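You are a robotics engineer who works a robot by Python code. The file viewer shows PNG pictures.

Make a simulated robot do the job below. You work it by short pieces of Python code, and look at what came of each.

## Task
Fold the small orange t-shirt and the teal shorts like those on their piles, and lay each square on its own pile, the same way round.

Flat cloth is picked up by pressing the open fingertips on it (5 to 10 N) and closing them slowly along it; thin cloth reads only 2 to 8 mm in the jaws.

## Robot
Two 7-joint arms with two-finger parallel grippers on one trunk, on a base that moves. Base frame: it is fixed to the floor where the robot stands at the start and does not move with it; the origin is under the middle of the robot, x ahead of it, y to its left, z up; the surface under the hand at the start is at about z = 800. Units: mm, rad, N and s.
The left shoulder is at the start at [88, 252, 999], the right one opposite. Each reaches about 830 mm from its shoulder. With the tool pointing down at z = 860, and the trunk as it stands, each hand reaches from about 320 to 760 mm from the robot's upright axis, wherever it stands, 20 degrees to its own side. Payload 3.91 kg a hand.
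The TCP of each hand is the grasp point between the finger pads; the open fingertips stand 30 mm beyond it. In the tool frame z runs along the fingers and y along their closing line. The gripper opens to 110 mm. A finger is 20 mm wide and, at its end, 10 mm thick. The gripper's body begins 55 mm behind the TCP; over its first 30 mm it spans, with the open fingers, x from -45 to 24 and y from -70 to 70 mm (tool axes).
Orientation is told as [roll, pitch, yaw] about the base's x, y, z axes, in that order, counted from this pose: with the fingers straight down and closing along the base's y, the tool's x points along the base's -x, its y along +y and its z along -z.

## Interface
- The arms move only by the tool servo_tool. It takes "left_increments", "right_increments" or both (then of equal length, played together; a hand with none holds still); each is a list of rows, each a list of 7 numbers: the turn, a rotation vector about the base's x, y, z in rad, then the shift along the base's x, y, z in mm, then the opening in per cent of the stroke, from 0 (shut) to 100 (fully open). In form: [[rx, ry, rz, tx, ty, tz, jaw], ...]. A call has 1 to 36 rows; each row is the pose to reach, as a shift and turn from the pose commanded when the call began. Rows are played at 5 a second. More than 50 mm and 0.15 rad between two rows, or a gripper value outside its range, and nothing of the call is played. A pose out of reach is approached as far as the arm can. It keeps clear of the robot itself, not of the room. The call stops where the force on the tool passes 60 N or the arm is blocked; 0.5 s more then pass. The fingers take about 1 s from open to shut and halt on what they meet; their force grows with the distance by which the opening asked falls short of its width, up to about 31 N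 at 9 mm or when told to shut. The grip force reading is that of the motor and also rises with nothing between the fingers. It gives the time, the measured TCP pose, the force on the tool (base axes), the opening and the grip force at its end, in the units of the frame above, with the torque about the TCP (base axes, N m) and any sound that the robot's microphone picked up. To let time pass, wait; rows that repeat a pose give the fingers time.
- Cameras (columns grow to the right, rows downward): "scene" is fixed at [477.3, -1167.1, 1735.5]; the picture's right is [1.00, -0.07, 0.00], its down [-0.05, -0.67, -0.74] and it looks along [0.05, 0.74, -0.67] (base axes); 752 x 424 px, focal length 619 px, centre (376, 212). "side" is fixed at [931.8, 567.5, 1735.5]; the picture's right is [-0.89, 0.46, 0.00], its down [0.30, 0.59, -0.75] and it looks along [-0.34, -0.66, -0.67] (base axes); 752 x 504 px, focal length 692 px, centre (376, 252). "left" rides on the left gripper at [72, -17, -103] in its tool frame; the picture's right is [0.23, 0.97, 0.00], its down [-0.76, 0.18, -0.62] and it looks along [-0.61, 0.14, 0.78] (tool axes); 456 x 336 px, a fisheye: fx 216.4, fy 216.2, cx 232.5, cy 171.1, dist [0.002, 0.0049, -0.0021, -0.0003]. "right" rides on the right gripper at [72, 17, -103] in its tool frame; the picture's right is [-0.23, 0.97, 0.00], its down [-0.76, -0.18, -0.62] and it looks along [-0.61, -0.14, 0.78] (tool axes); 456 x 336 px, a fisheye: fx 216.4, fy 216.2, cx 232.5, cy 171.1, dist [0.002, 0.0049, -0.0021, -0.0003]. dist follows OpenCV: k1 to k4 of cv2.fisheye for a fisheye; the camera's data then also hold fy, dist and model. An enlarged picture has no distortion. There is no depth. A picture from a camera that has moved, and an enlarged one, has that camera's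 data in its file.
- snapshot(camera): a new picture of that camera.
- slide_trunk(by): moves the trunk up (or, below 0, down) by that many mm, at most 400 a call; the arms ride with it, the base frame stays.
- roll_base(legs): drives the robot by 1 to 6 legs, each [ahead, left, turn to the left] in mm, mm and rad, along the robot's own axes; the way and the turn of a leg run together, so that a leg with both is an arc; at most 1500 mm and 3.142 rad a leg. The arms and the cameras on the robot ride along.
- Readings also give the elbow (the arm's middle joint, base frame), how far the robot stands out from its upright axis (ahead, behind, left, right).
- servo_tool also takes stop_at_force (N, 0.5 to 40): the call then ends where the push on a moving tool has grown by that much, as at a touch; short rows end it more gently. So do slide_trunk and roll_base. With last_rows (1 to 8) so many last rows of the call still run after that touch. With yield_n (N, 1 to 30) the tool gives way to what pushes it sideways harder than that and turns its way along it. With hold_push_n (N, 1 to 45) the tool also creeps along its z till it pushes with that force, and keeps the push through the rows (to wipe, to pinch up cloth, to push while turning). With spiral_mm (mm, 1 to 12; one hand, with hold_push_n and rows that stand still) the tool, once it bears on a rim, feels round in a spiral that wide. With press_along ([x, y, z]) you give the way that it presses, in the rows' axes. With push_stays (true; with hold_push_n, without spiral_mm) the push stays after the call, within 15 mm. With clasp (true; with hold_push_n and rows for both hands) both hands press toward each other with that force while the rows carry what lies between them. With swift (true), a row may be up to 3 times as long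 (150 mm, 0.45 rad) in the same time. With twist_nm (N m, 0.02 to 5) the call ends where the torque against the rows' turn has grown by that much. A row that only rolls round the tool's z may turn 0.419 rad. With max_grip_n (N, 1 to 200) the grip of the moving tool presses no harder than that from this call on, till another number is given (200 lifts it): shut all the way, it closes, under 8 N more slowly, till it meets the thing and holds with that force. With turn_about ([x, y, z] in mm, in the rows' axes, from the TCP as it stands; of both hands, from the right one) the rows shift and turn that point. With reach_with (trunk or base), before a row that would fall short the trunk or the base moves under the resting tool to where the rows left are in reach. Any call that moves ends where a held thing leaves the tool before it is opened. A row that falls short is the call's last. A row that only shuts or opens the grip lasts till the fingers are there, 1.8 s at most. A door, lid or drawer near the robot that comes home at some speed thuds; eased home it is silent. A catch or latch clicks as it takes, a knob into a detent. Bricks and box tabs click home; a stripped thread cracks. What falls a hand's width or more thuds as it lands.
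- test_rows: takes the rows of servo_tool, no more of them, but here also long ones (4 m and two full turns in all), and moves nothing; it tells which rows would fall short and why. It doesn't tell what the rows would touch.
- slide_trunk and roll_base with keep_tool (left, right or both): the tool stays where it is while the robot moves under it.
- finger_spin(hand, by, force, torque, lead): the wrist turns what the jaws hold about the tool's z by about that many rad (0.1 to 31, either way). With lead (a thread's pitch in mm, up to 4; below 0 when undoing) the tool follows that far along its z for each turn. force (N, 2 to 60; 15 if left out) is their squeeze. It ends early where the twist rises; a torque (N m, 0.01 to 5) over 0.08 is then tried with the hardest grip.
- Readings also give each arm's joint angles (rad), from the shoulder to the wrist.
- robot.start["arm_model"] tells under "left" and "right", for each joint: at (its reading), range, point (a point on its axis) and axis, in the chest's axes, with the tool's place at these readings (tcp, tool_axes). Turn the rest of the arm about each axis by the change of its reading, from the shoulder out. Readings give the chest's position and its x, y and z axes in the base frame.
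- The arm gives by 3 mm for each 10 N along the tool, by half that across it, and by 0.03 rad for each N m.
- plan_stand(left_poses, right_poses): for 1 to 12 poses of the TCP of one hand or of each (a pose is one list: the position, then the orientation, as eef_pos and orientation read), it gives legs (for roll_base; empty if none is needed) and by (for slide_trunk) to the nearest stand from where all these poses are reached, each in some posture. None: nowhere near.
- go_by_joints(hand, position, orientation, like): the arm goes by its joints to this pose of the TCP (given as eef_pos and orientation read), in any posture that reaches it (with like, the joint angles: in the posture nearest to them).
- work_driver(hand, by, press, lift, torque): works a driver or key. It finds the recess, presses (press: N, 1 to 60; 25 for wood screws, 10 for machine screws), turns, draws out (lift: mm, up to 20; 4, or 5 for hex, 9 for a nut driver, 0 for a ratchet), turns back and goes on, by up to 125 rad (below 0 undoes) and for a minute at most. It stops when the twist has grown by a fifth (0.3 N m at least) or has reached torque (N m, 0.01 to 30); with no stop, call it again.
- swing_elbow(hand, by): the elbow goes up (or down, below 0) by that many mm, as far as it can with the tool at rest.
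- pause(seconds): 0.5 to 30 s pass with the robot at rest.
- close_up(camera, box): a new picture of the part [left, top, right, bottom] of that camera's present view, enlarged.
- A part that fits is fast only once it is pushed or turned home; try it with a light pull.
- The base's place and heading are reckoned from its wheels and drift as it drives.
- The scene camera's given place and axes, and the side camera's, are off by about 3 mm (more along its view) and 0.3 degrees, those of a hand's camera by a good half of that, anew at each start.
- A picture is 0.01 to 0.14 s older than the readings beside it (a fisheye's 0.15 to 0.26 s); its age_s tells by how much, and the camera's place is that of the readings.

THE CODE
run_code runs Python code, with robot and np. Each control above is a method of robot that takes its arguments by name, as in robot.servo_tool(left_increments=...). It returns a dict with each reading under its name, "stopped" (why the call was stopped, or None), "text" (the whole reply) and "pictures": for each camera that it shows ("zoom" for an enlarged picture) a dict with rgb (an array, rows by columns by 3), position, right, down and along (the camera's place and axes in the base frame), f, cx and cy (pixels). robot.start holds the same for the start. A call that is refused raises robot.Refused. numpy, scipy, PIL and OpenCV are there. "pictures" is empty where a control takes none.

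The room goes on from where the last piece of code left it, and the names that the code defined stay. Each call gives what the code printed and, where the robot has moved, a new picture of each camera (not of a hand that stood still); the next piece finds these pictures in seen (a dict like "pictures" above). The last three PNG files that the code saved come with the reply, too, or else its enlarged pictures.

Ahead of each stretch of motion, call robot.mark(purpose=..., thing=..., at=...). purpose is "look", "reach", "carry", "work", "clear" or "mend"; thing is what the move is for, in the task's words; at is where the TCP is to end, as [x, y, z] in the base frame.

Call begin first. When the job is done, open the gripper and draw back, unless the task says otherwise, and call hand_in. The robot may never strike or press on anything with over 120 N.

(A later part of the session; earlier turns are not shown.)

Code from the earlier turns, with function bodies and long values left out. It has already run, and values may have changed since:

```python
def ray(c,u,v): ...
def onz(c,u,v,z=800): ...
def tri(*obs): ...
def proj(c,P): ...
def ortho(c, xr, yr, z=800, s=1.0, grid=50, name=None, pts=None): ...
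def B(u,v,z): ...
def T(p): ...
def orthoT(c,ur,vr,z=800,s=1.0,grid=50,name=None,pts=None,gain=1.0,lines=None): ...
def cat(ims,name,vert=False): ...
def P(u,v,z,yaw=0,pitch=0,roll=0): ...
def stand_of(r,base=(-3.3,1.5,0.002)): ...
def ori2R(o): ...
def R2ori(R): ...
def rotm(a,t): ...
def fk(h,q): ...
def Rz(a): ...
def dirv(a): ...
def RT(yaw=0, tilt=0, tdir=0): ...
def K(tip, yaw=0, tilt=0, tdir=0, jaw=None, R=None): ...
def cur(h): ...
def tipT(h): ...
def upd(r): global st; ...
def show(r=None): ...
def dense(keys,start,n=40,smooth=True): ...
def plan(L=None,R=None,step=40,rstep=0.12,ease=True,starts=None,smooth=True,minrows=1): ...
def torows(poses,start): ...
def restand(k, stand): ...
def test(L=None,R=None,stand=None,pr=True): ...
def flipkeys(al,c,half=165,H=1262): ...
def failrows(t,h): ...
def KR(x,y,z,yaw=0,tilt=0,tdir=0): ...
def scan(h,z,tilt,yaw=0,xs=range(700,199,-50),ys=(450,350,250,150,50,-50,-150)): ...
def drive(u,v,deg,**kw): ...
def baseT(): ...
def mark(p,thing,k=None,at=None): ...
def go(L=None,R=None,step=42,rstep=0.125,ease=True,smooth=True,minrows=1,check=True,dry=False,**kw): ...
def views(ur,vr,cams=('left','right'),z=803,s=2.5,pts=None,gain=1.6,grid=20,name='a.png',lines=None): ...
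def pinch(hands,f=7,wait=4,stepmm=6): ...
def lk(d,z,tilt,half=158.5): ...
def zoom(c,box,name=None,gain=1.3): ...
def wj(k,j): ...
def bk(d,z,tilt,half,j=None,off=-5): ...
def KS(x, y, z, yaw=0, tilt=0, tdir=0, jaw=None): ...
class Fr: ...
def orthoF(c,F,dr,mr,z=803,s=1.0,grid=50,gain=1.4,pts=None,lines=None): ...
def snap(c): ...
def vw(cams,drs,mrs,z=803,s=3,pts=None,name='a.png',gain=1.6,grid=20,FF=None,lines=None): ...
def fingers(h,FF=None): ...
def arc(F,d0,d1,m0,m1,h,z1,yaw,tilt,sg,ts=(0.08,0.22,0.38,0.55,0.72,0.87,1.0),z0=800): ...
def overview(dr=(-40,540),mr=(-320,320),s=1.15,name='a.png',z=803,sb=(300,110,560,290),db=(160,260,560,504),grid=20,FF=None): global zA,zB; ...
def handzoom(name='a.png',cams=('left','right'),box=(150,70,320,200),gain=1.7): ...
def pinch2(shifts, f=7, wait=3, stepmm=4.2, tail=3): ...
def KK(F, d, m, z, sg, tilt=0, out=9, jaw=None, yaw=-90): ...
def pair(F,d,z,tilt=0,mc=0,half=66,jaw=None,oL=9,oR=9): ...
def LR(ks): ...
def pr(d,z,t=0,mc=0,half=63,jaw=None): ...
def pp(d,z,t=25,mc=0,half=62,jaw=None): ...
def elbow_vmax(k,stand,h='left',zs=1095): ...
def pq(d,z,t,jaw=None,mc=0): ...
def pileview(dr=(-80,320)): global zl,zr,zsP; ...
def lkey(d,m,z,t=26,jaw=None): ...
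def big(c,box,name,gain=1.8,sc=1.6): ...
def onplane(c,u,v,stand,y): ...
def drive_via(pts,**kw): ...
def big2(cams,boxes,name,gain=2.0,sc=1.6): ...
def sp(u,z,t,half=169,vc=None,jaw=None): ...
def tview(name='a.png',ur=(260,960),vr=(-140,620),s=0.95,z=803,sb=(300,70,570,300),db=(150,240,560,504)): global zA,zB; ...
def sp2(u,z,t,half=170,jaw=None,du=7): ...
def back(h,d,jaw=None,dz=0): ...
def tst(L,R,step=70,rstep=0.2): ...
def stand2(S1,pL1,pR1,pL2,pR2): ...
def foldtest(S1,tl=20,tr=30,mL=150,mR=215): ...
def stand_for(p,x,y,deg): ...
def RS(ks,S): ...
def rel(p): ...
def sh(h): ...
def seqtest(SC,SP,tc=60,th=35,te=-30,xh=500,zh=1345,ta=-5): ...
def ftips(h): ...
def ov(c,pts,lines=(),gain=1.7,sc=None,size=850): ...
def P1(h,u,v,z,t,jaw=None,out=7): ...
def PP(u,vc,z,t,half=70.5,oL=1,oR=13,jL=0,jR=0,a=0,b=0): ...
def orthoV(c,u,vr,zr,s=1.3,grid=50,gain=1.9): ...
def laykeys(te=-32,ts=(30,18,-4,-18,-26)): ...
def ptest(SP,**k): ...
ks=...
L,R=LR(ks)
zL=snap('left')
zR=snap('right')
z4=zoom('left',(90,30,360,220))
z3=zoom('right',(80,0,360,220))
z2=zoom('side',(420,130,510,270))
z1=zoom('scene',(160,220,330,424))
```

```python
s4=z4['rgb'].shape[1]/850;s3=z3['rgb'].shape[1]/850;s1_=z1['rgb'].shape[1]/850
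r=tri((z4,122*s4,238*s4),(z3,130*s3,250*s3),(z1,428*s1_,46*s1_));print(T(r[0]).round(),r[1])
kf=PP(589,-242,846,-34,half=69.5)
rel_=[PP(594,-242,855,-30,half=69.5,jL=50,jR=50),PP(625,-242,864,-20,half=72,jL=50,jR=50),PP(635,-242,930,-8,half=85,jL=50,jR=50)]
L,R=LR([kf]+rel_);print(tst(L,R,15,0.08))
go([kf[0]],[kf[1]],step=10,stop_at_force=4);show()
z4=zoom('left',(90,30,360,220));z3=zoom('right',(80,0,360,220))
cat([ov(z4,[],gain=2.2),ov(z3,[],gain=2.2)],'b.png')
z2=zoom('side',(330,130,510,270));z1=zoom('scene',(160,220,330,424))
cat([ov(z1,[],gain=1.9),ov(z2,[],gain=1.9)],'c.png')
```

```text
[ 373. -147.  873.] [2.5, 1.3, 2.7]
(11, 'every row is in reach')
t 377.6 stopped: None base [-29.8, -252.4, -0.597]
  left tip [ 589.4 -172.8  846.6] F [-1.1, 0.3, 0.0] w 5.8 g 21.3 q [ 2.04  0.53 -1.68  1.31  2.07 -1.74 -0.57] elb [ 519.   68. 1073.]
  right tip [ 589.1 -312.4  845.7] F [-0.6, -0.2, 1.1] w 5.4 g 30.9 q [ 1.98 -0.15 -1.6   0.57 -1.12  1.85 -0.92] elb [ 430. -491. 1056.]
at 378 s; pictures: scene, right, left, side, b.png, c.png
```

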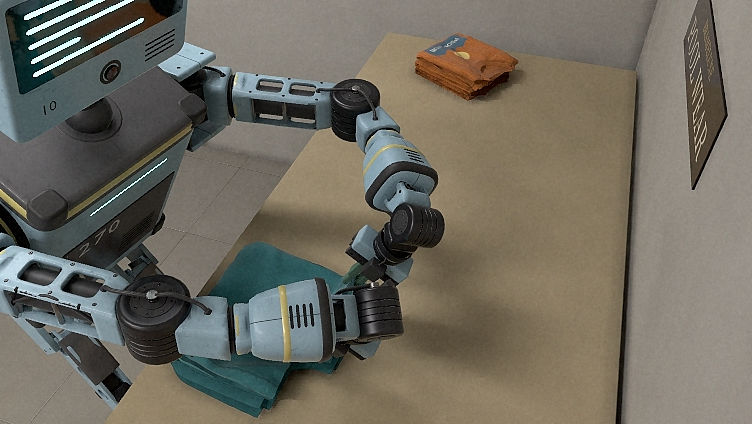

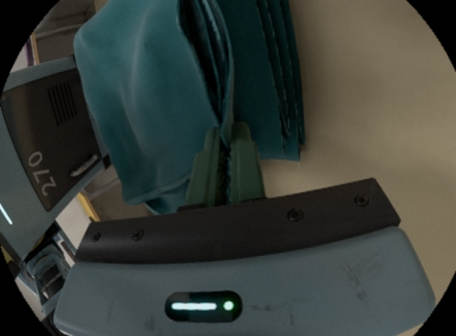

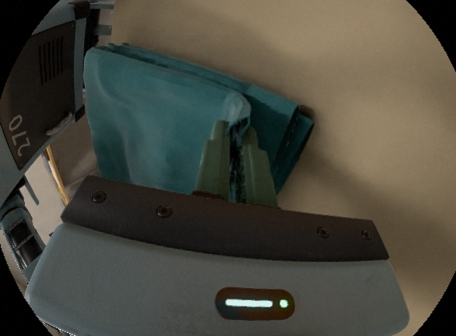

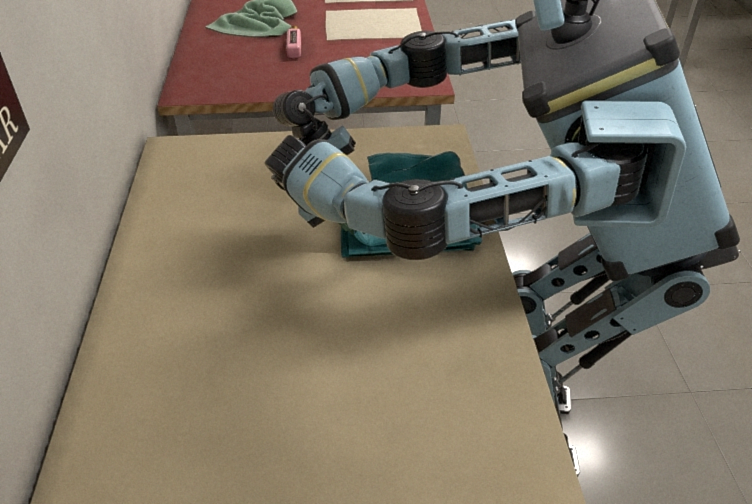

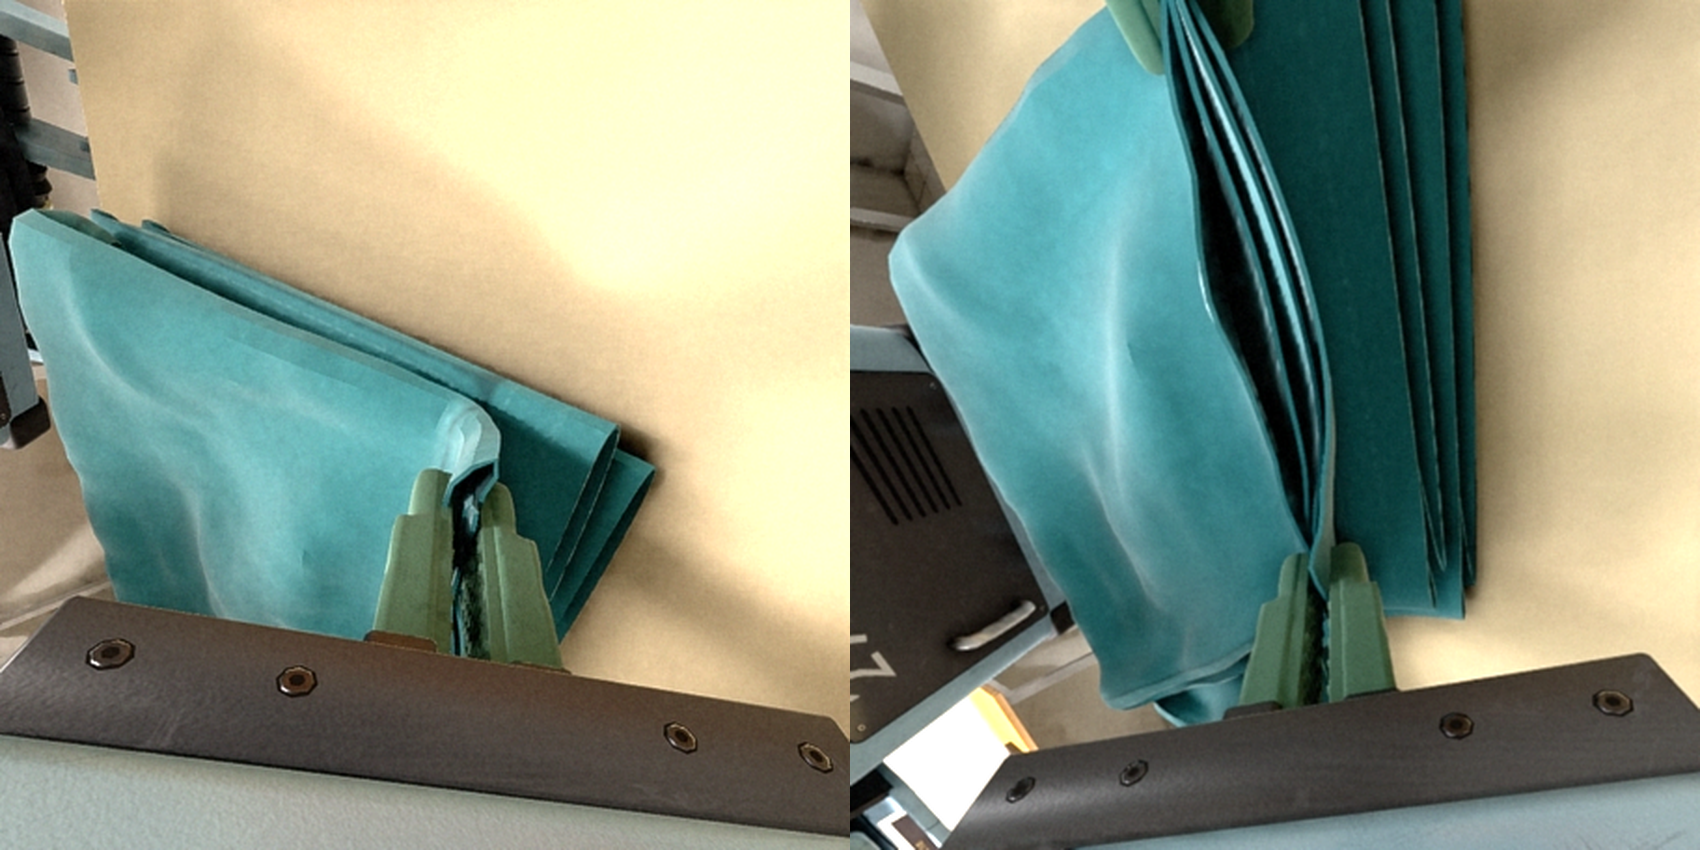

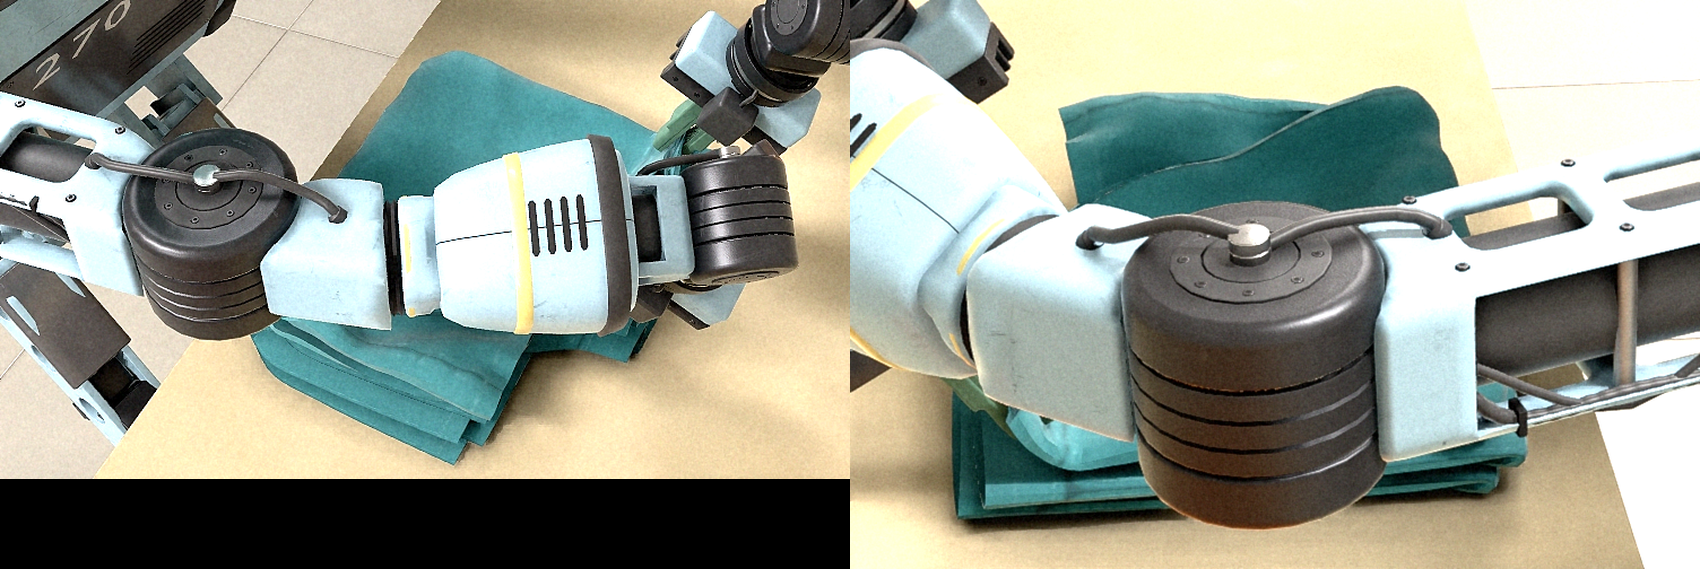

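```python
mark('clear','teal shorts',PP(635,-242,930,-8,half=85)[1])
k=PP(594,-242,854,-30,half=69.5,jL=52,jR=52)
go([k[0]],[k[1]],minrows=5,ease=False);show()
L,R=LR([PP(624,-242,858,-20,half=72,jL=52,jR=52),PP(632,-242,890,-14,half=78,jL=52,jR=52)]);go(L,R,step=15);show()
z4=zoom('left',(90,30,360,220));z3=zoom('right',(80,0,360,220))
cat([ov(z4,[],gain=2.2),ov(z3,[],gain=2.2)],'b.png')
```

```text
t 379.0 stopped: None base [-29.8, -252.4, -0.597]
  left tip [ 594.3 -172.3  853.7] F [0.6, 0.1, -0.1] w 52.2 g 0.0 q [ 2.07  0.55 -1.68  1.37  2.02 -1.71 -0.55] elb [ 519.   75. 1082.]
  right tip [ 593.5 -311.   854.1] F [-0.3, -0.1, 0.5] w 51.8 g 0.0 q [ 2.01 -0.09 -1.59  0.7  -1.13  1.78 -0.87] elb [ 432. -510. 1064.]
t 380.6 stopped: None base [-29.8, -252.4, -0.597]
  left tip [ 631.8 -164.1  890.2] F [-0.1, 0.2, -0.1] w 52.2 g 0.1 q [ 2.18  0.61 -1.67  1.49  1.87 -1.63 -0.5 ] elb [ 512.   94. 1116.]
  right tip [ 631.7 -319.9  890.2] F [-0.2, -0.2, 0.1] w 51.8 g 0.1 q [ 2.1   0.02 -1.58  0.92 -1.23  1.6  -0.83] elb [ 431. -546. 1098.]
at 381 s; pictures: scene, right, left, side, b.png
```

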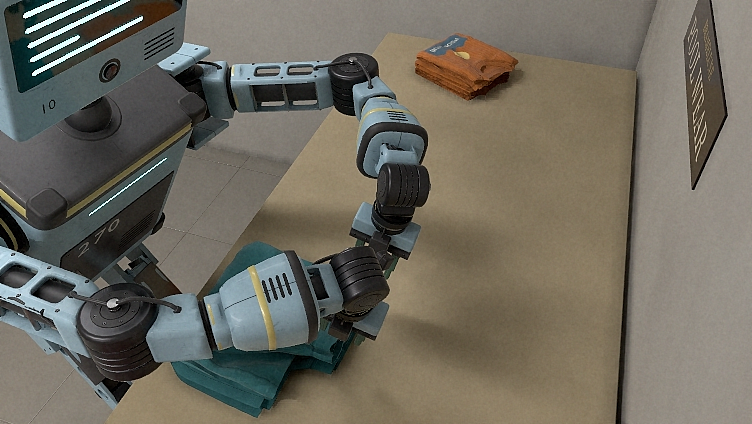

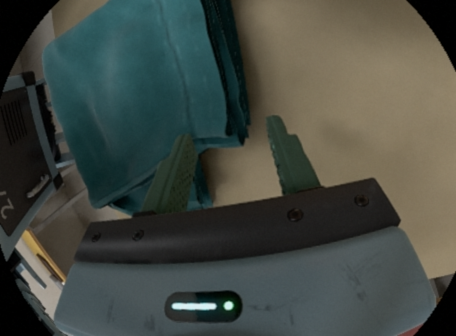

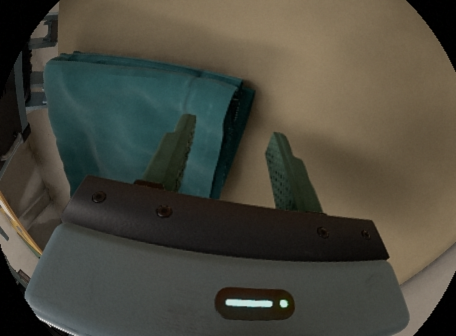

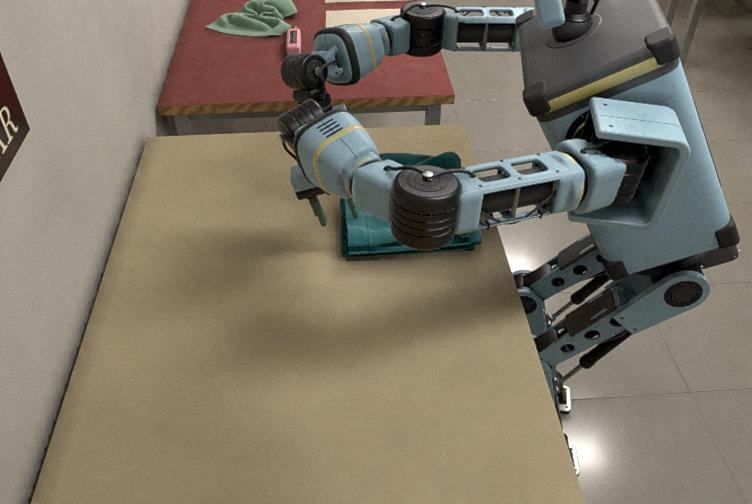

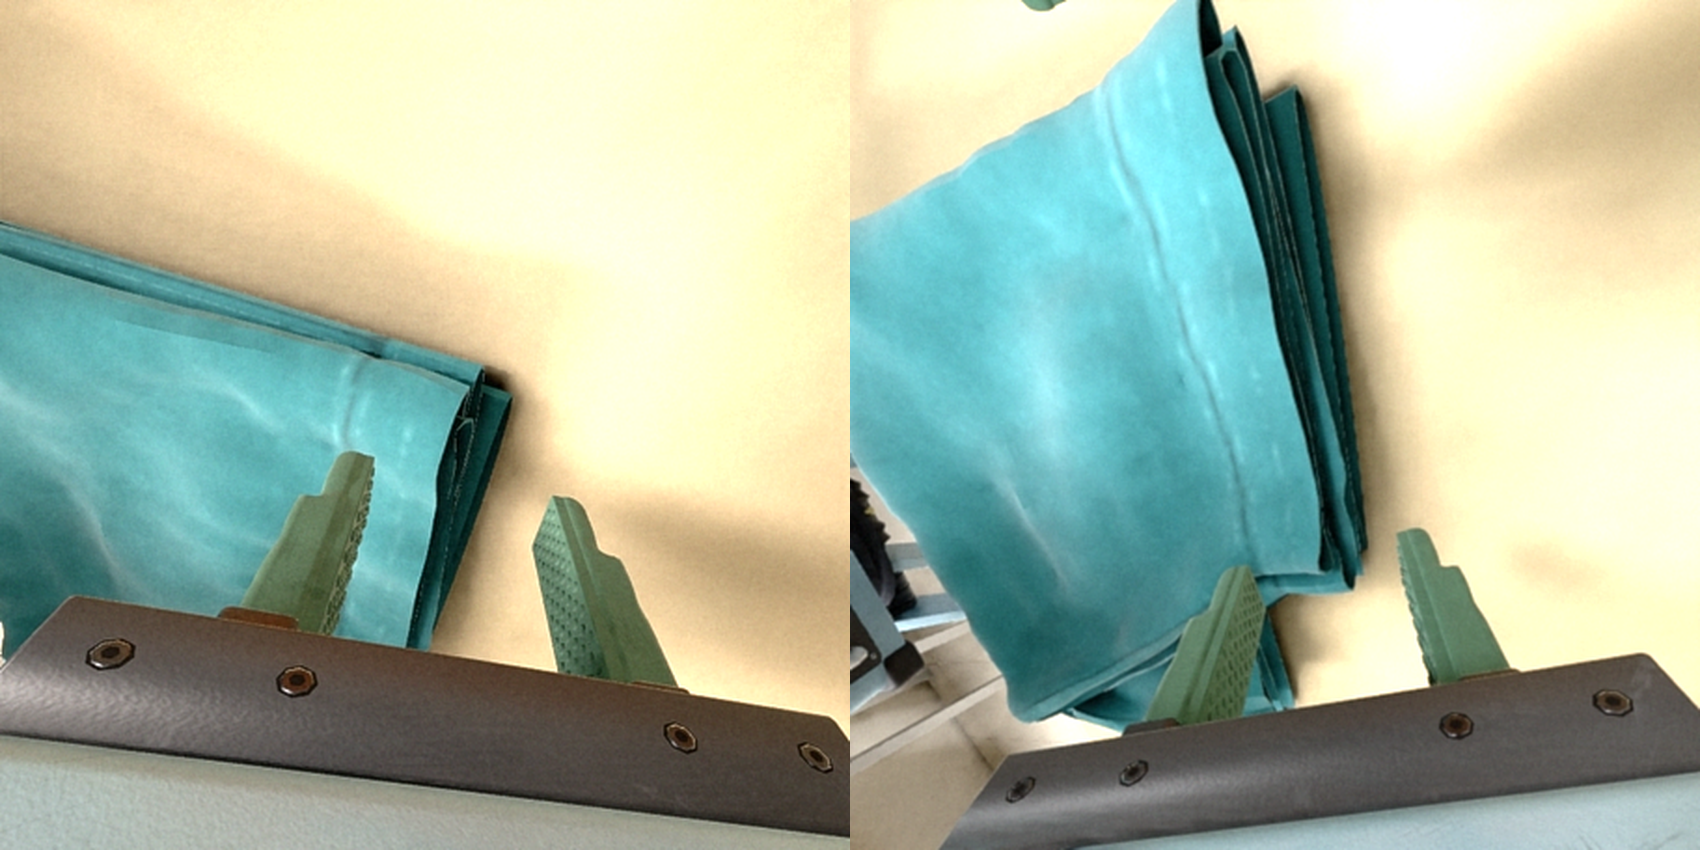

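```python
kL=K((400,-110,1000),-80,5,0,52);kR=K((385,-450,1000),-80,5,0,52)
Ls=[K((590,-150,960),-88,-5,0,52),kL];Rs=[K((590,-350,960),-88,-5,0,52),kR]
print(tst(Ls,Rs,40,0.12))
mark('clear','teal shorts',kR)
go(Ls,Rs);show()
zL=snap('left');zR=snap('right')
cat([orthoT(c,(300,700),(-520,-60),z=838,s=1.7,grid=50,gain=1.7) for c in(zL,zR)],'a.png')
z1=zoom('scene',(150,220,400,424));z2=zoom('side',(320,120,520,280))
cat([ov(z1,[],gain=1.8),ov(z2,[],gain=1.8)],'b.png')
cat([orthoT(c,(300,700),(-520,-60),z=838,s=1.7,grid=50,gain=1.7) for c in(z1,z2)],'c.png')
```

```text
(9, 'left hand would fall short: row 9 (row 9: joint 4 at its end (1 is at the shoulder); short by 15.0 mm and 0.017 rad; the last pose is in reach with the trunk moved by -50.0 mm; with reach_with the robot looks for a place from which the rows are in reach)')
TEST 10 left hand would fall short: row 9, 10 (row 9: joint 4 at its end (1 is at the shoulder); short by 3.0 mm and 0.0 rad; the last pose is in reach with the trunk moved by -50.0 mm; with reach_with the robot looks for a place from which the rows are in reach)
Traceback (most recent call last):
  File "code139", line 5, in <module>
    go(Ls,Rs);show()
    ~~^^^^^^^
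  File "code9", line 23, in go
    raise RuntimeError('rows fall short')
RuntimeError: rows fall short
at 381 s; pictures: scene, side
```

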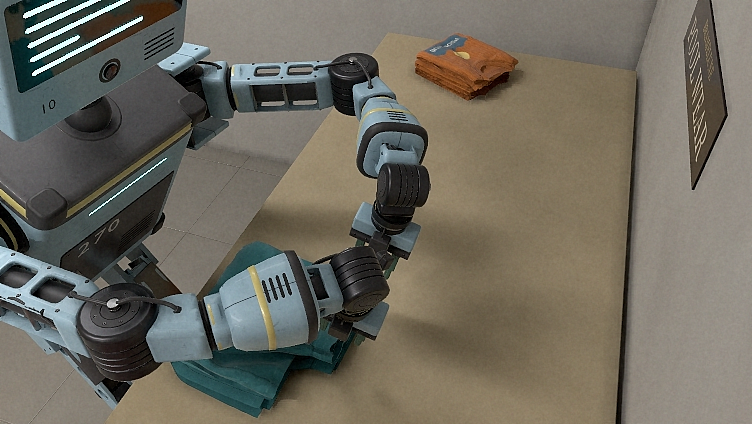

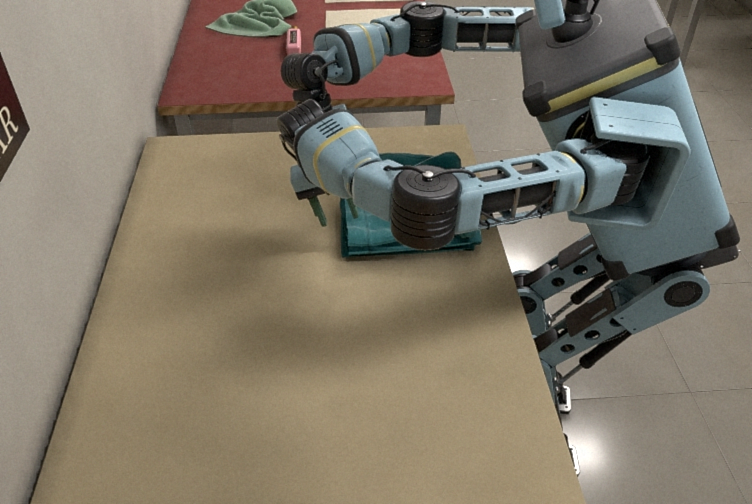

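```python
kL=K((440,-160,1030),-88,0,0,52);kR=K((400,-430,1030),-88,0,0,52)
Ls=[K((590,-160,965),-88,-7,0,52),kL];Rs=[K((585,-350,965),-88,-7,0,52),kR]
mark('clear','teal shorts',kR)
go(Ls,Rs);show()
zL=snap('left');zR=snap('right')
cat([orthoT(c,(300,700),(-520,-60),z=838,s=1.7,grid=50,gain=1.7) for c in(zL,zR)],'a.png')
z1=zoom('scene',(150,220,400,424));z2=zoom('side',(320,120,520,280))
cat([ov(z1,[],gain=1.8),ov(z2,[],gain=1.8)],'b.png')
cat([orthoT(c,(300,700),(-520,-60),z=838,s=1.7,grid=50,gain=1.7) for c in(z1,z2)],'c.png')
```

```text
t 382.8 stopped: None base [-29.8, -252.4, -0.597]
  left tip [ 440.  -159.8 1029.8] F [0.3, 0.2, 0.1] w 52.2 g 0.1 q [ 2.56  0.76 -1.5   2.27  2.08 -1.64  0.21] elb [ 466.  146. 1212.]
  right tip [ 400.1 -430.9 1029.6] F [-0.1, -0.3, 0.0] w 51.8 g 0.0 q [ 2.52  0.64 -1.48  2.19 -1.09  1.65 -0.21] elb [ 320. -727. 1212.]
at 383 s; pictures: scene, right, left, side, a.png, b.png, c.png
```

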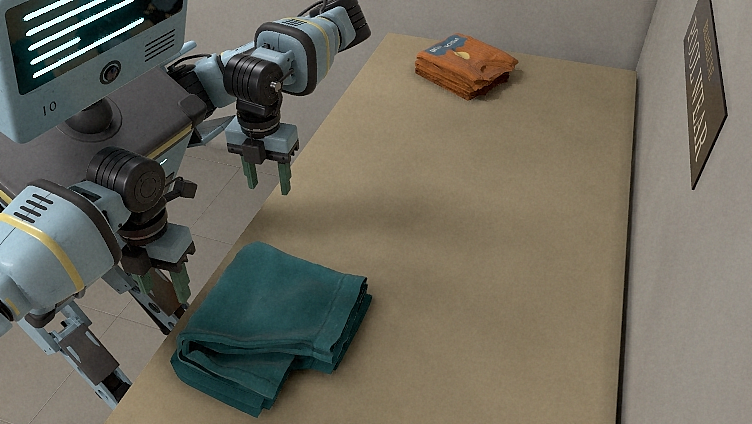

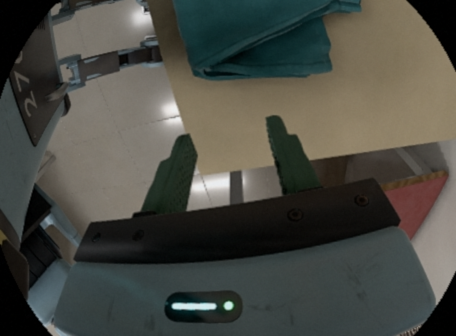

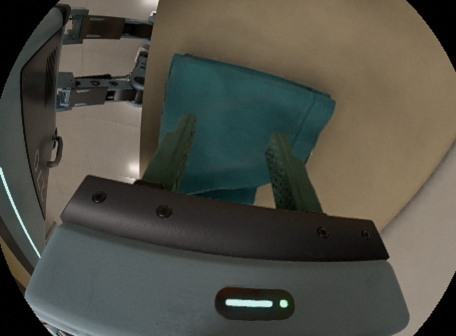

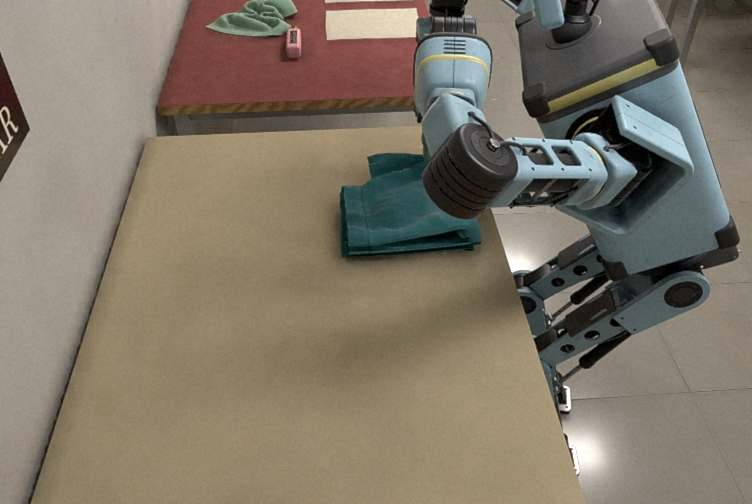

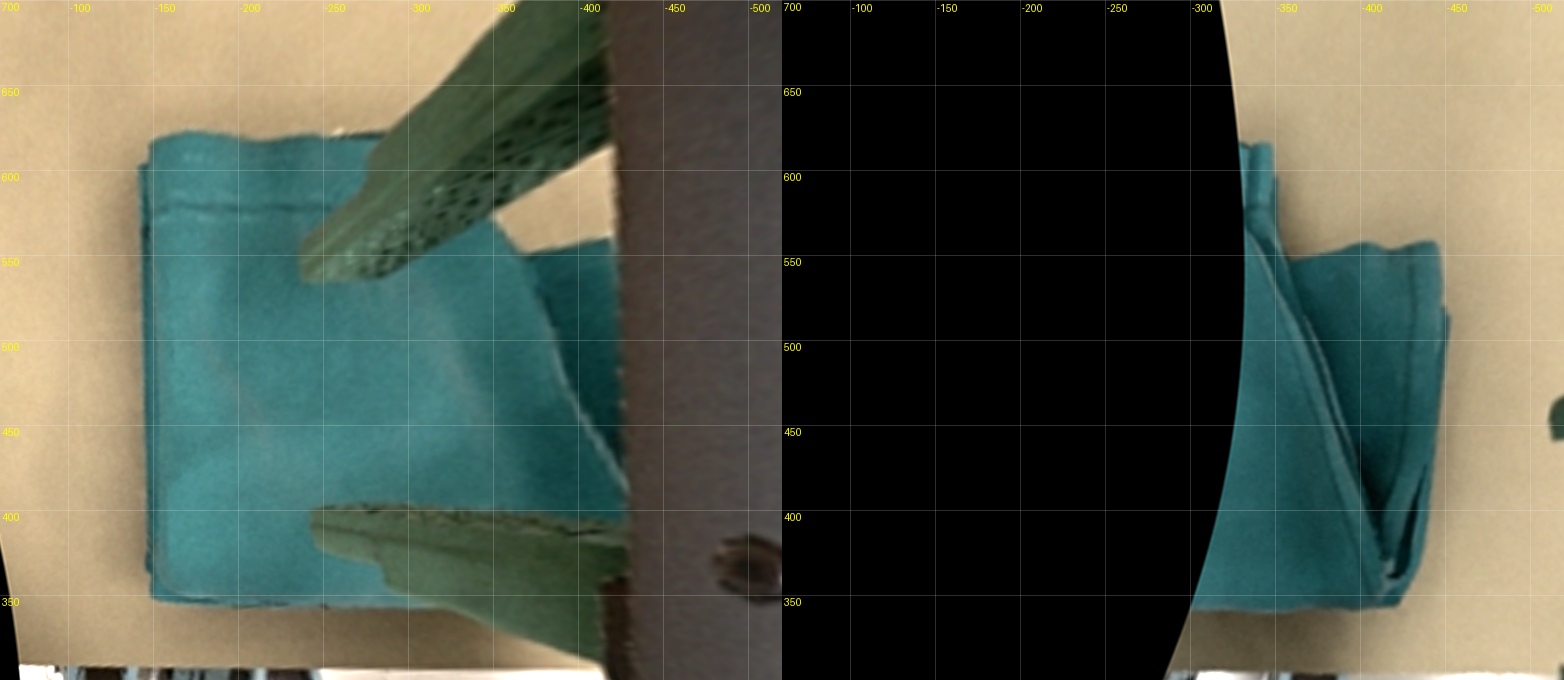

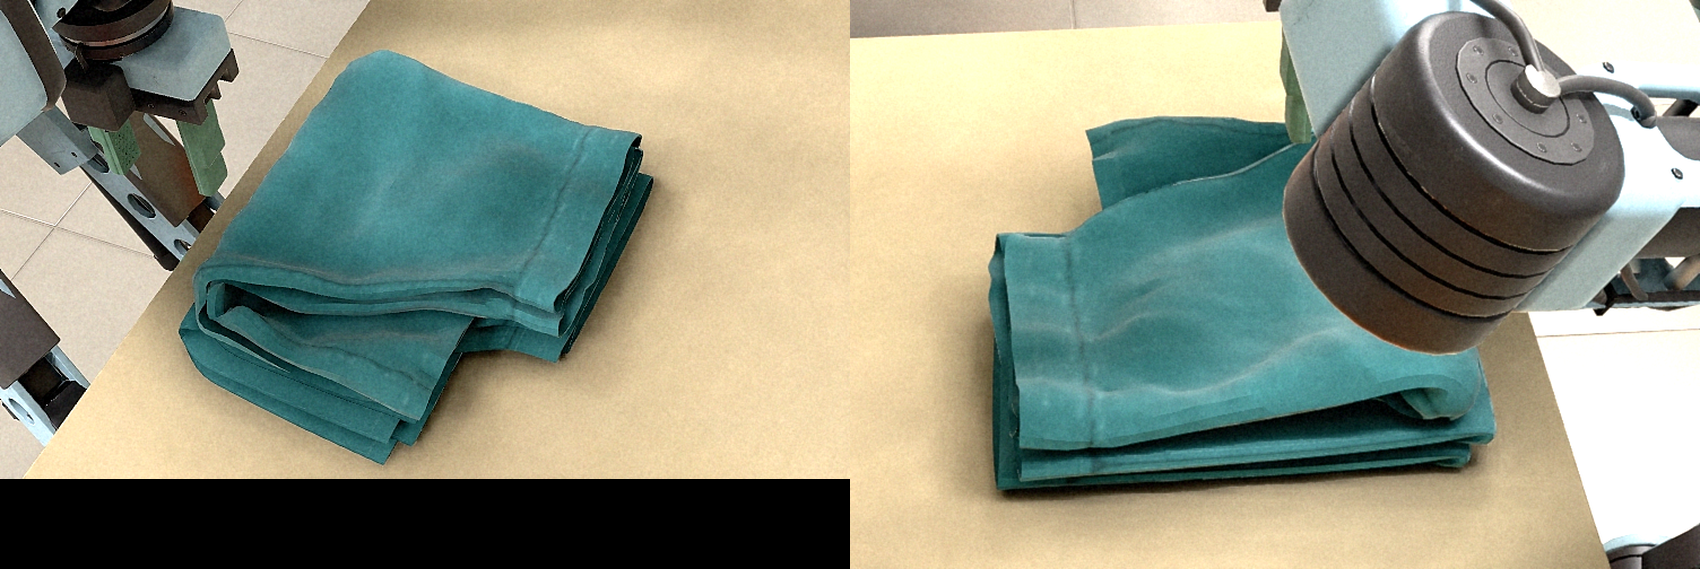

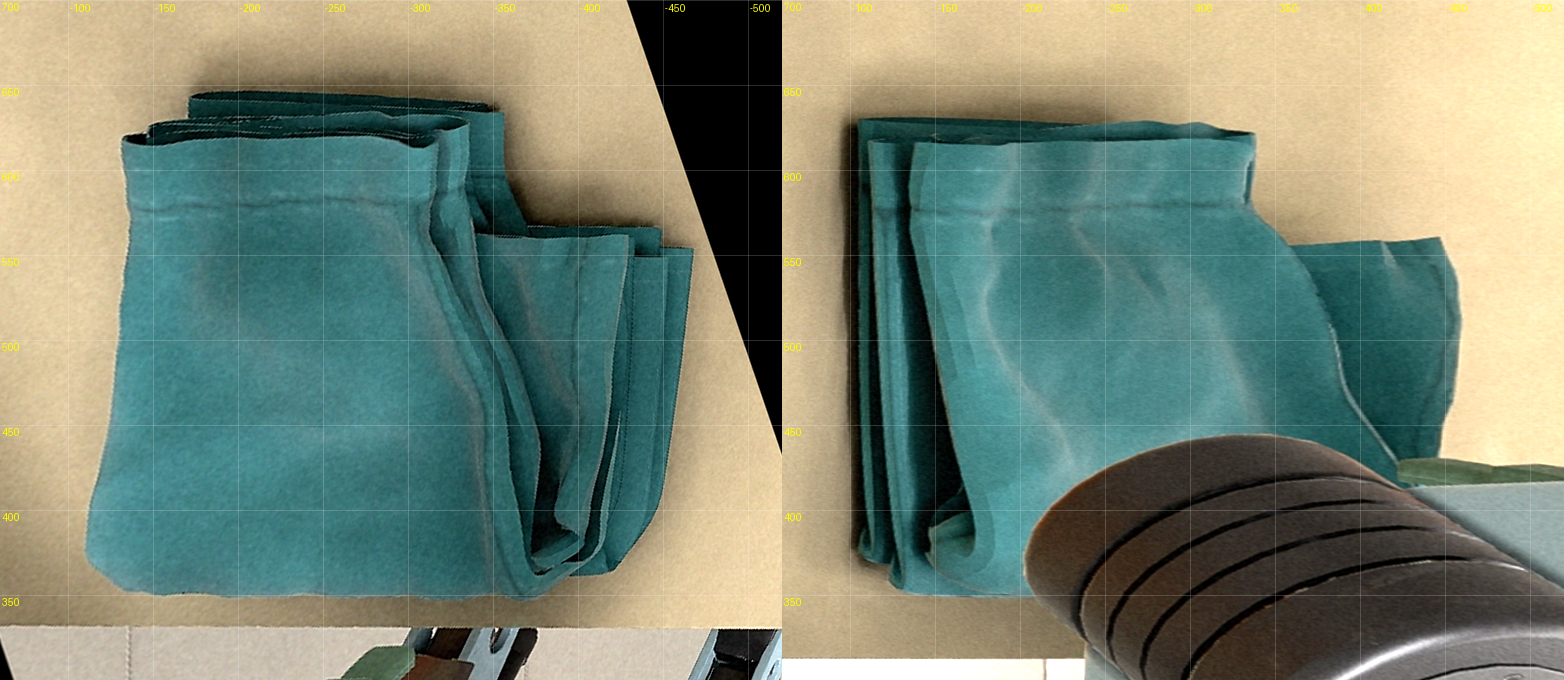

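```python
def pat(z,vl=-182,vr=-385,u=380): return K((u,vl,z),-90,13,180,0),K((u,vr,z),-90,8,180,0)
L,R=LR([pat(900),pat(838)]);print(tst(L,R,30,0.1))
mark('work','teal shorts',pat(838)[1])
k=pat(895);go([k[0]],[k[1]],step=36)
k=pat(836);r=go([k[0]],[k[1]],step=10,stop_at_force=5);show()
z1=zoom('scene',(150,220,400,424));z2=zoom('side',(320,120,520,280))
cat([ov(z1,[],gain=1.8),ov(z2,[],gain=1.8)],'b.png')
```

```text
(7, 'every row is in reach')
STOPPED stopped in row 8 (left hand): the force on the tool changed by as much as was asked; the commanded pose now lies on the row's line, as far along as the tool got
t 387.4 stopped: stopped in row 8 (left hand): the force on the tool changed by as much as was asked; the commanded pose now lies on the row's line, as far along as the tool got base [-29.8, -252.4, -0.597]
  left tip [ 380.5 -181.7  842.7] F [0.2, 0.2, 2.7] w 0.0 g 24.1 q [ 2.17  0.67 -1.78  2.39  1.71 -1.34  0.31] elb [ 506.  114. 1106.]
  right tip [ 380.7 -384.5  841.8] F [0.3, 0.1, 1.6] w 0.0 g 24.3 q [ 2.19  0.46 -1.78  2.23 -1.46  1.39 -0.03] elb [ 379. -686. 1116.]
at 387 s; pictures: scene, right, left, side, b.png
```

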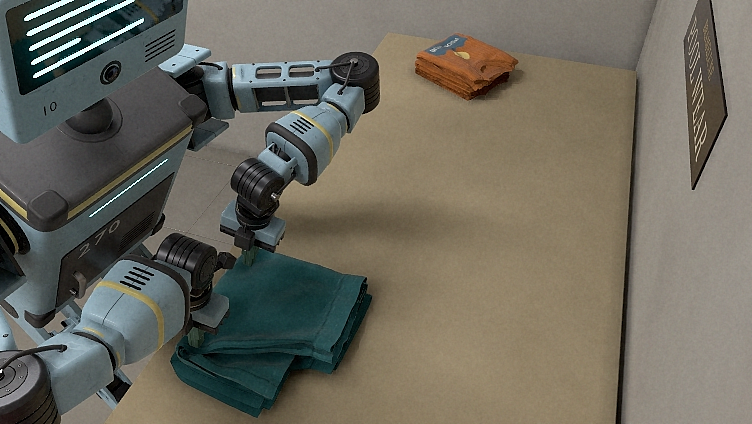

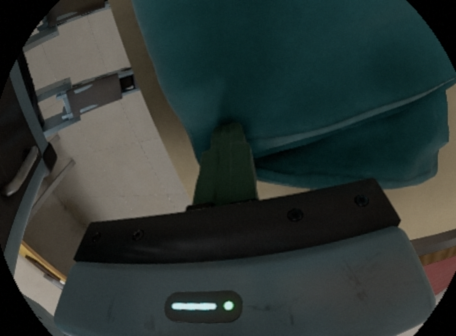

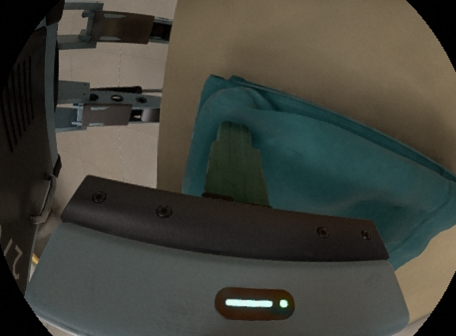

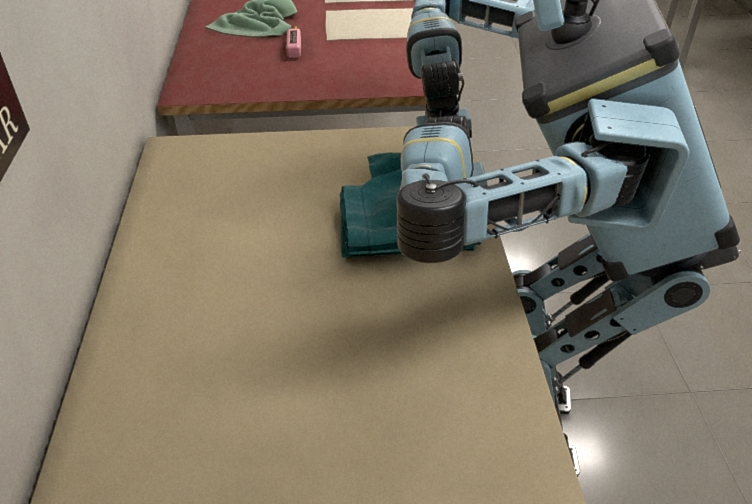

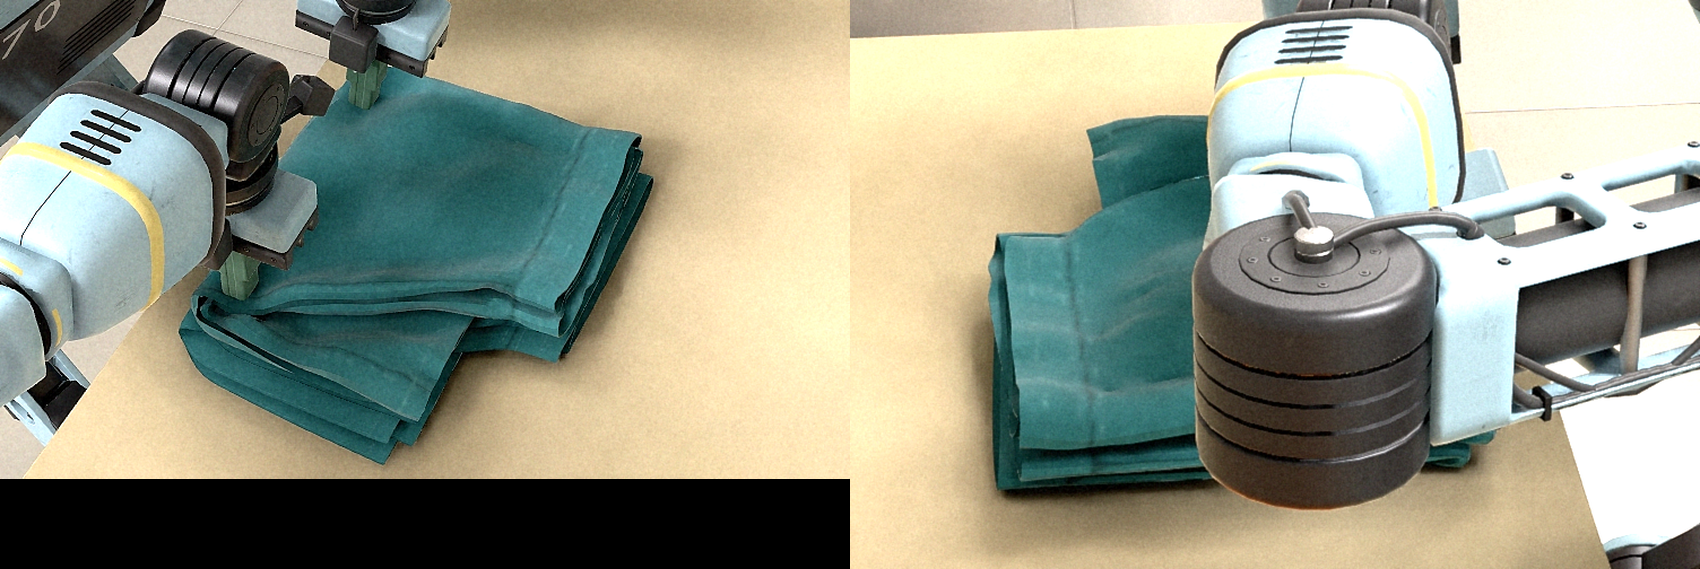

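```python
rows=[[0,0,0,0,0,0,0]]*5
upd(robot.servo_tool(left_increments=rows,right_increments=rows,hold_push_n=6));show()
kL=K((440,-160,1030),-88,0,0,52);kR=K((400,-430,1030),-88,0,0,52)
mark('clear','teal shorts',kR)
k=pat(905,u=386)
go([k[0],kL],[k[1],kR],step=32);show()
zL=snap('left');zR=snap('right')
cat([orthoT(c,(300,700),(-520,-60),z=838,s=1.7,grid=50,gain=1.7) for c in(zL,zR)],'a.png')
z1=zoom('scene',(150,220,400,424));z2=zoom('side',(320,120,520,280))
cat([ov(z1,[],gain=1.8),ov(z2,[],gain=1.8)],'b.png')
cat([orthoT(c,(300,700),(-520,-60),z=838,s=1.7,grid=50,gain=1.7) for c in(z1,z2)],'c.png')
```

```text
t 388.8 stopped: None base [-29.8, -252.4, -0.597]
  left tip [ 380.2 -181.6  841.3] F [0.6, -0.2, 5.4] w 0.0 g 24.2 q [ 2.17  0.67 -1.78  2.39  1.7  -1.34  0.31] elb [ 505.  114. 1105.]
  right tip [ 380.2 -384.3  839.2] F [1.1, -0.3, 5.4] w 0.0 g 24.2 q [ 2.19  0.46 -1.78  2.23 -1.47  1.39 -0.03] elb [ 379. -686. 1114.]
t 391.2 stopped: None base [-29.8, -252.4, -0.597]
  left tip [ 439.4 -160.  1028.8] F [-0.1, 0.3, 0.0] w 51.8 g 0.0 q [ 2.55  0.75 -1.48  2.27  2.08 -1.66  0.21] elb [ 468.  144. 1208.]
  right tip [ 399.4 -430.4 1028.3] F [-0.2, 0.2, 0.5] w 51.8 g 0.0 q [ 2.51  0.63 -1.47  2.18 -1.09  1.66 -0.21] elb [ 322. -726. 1209.]
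at 391 s; pictures: scene, right, left, side, a.png, b.png, c.png
```

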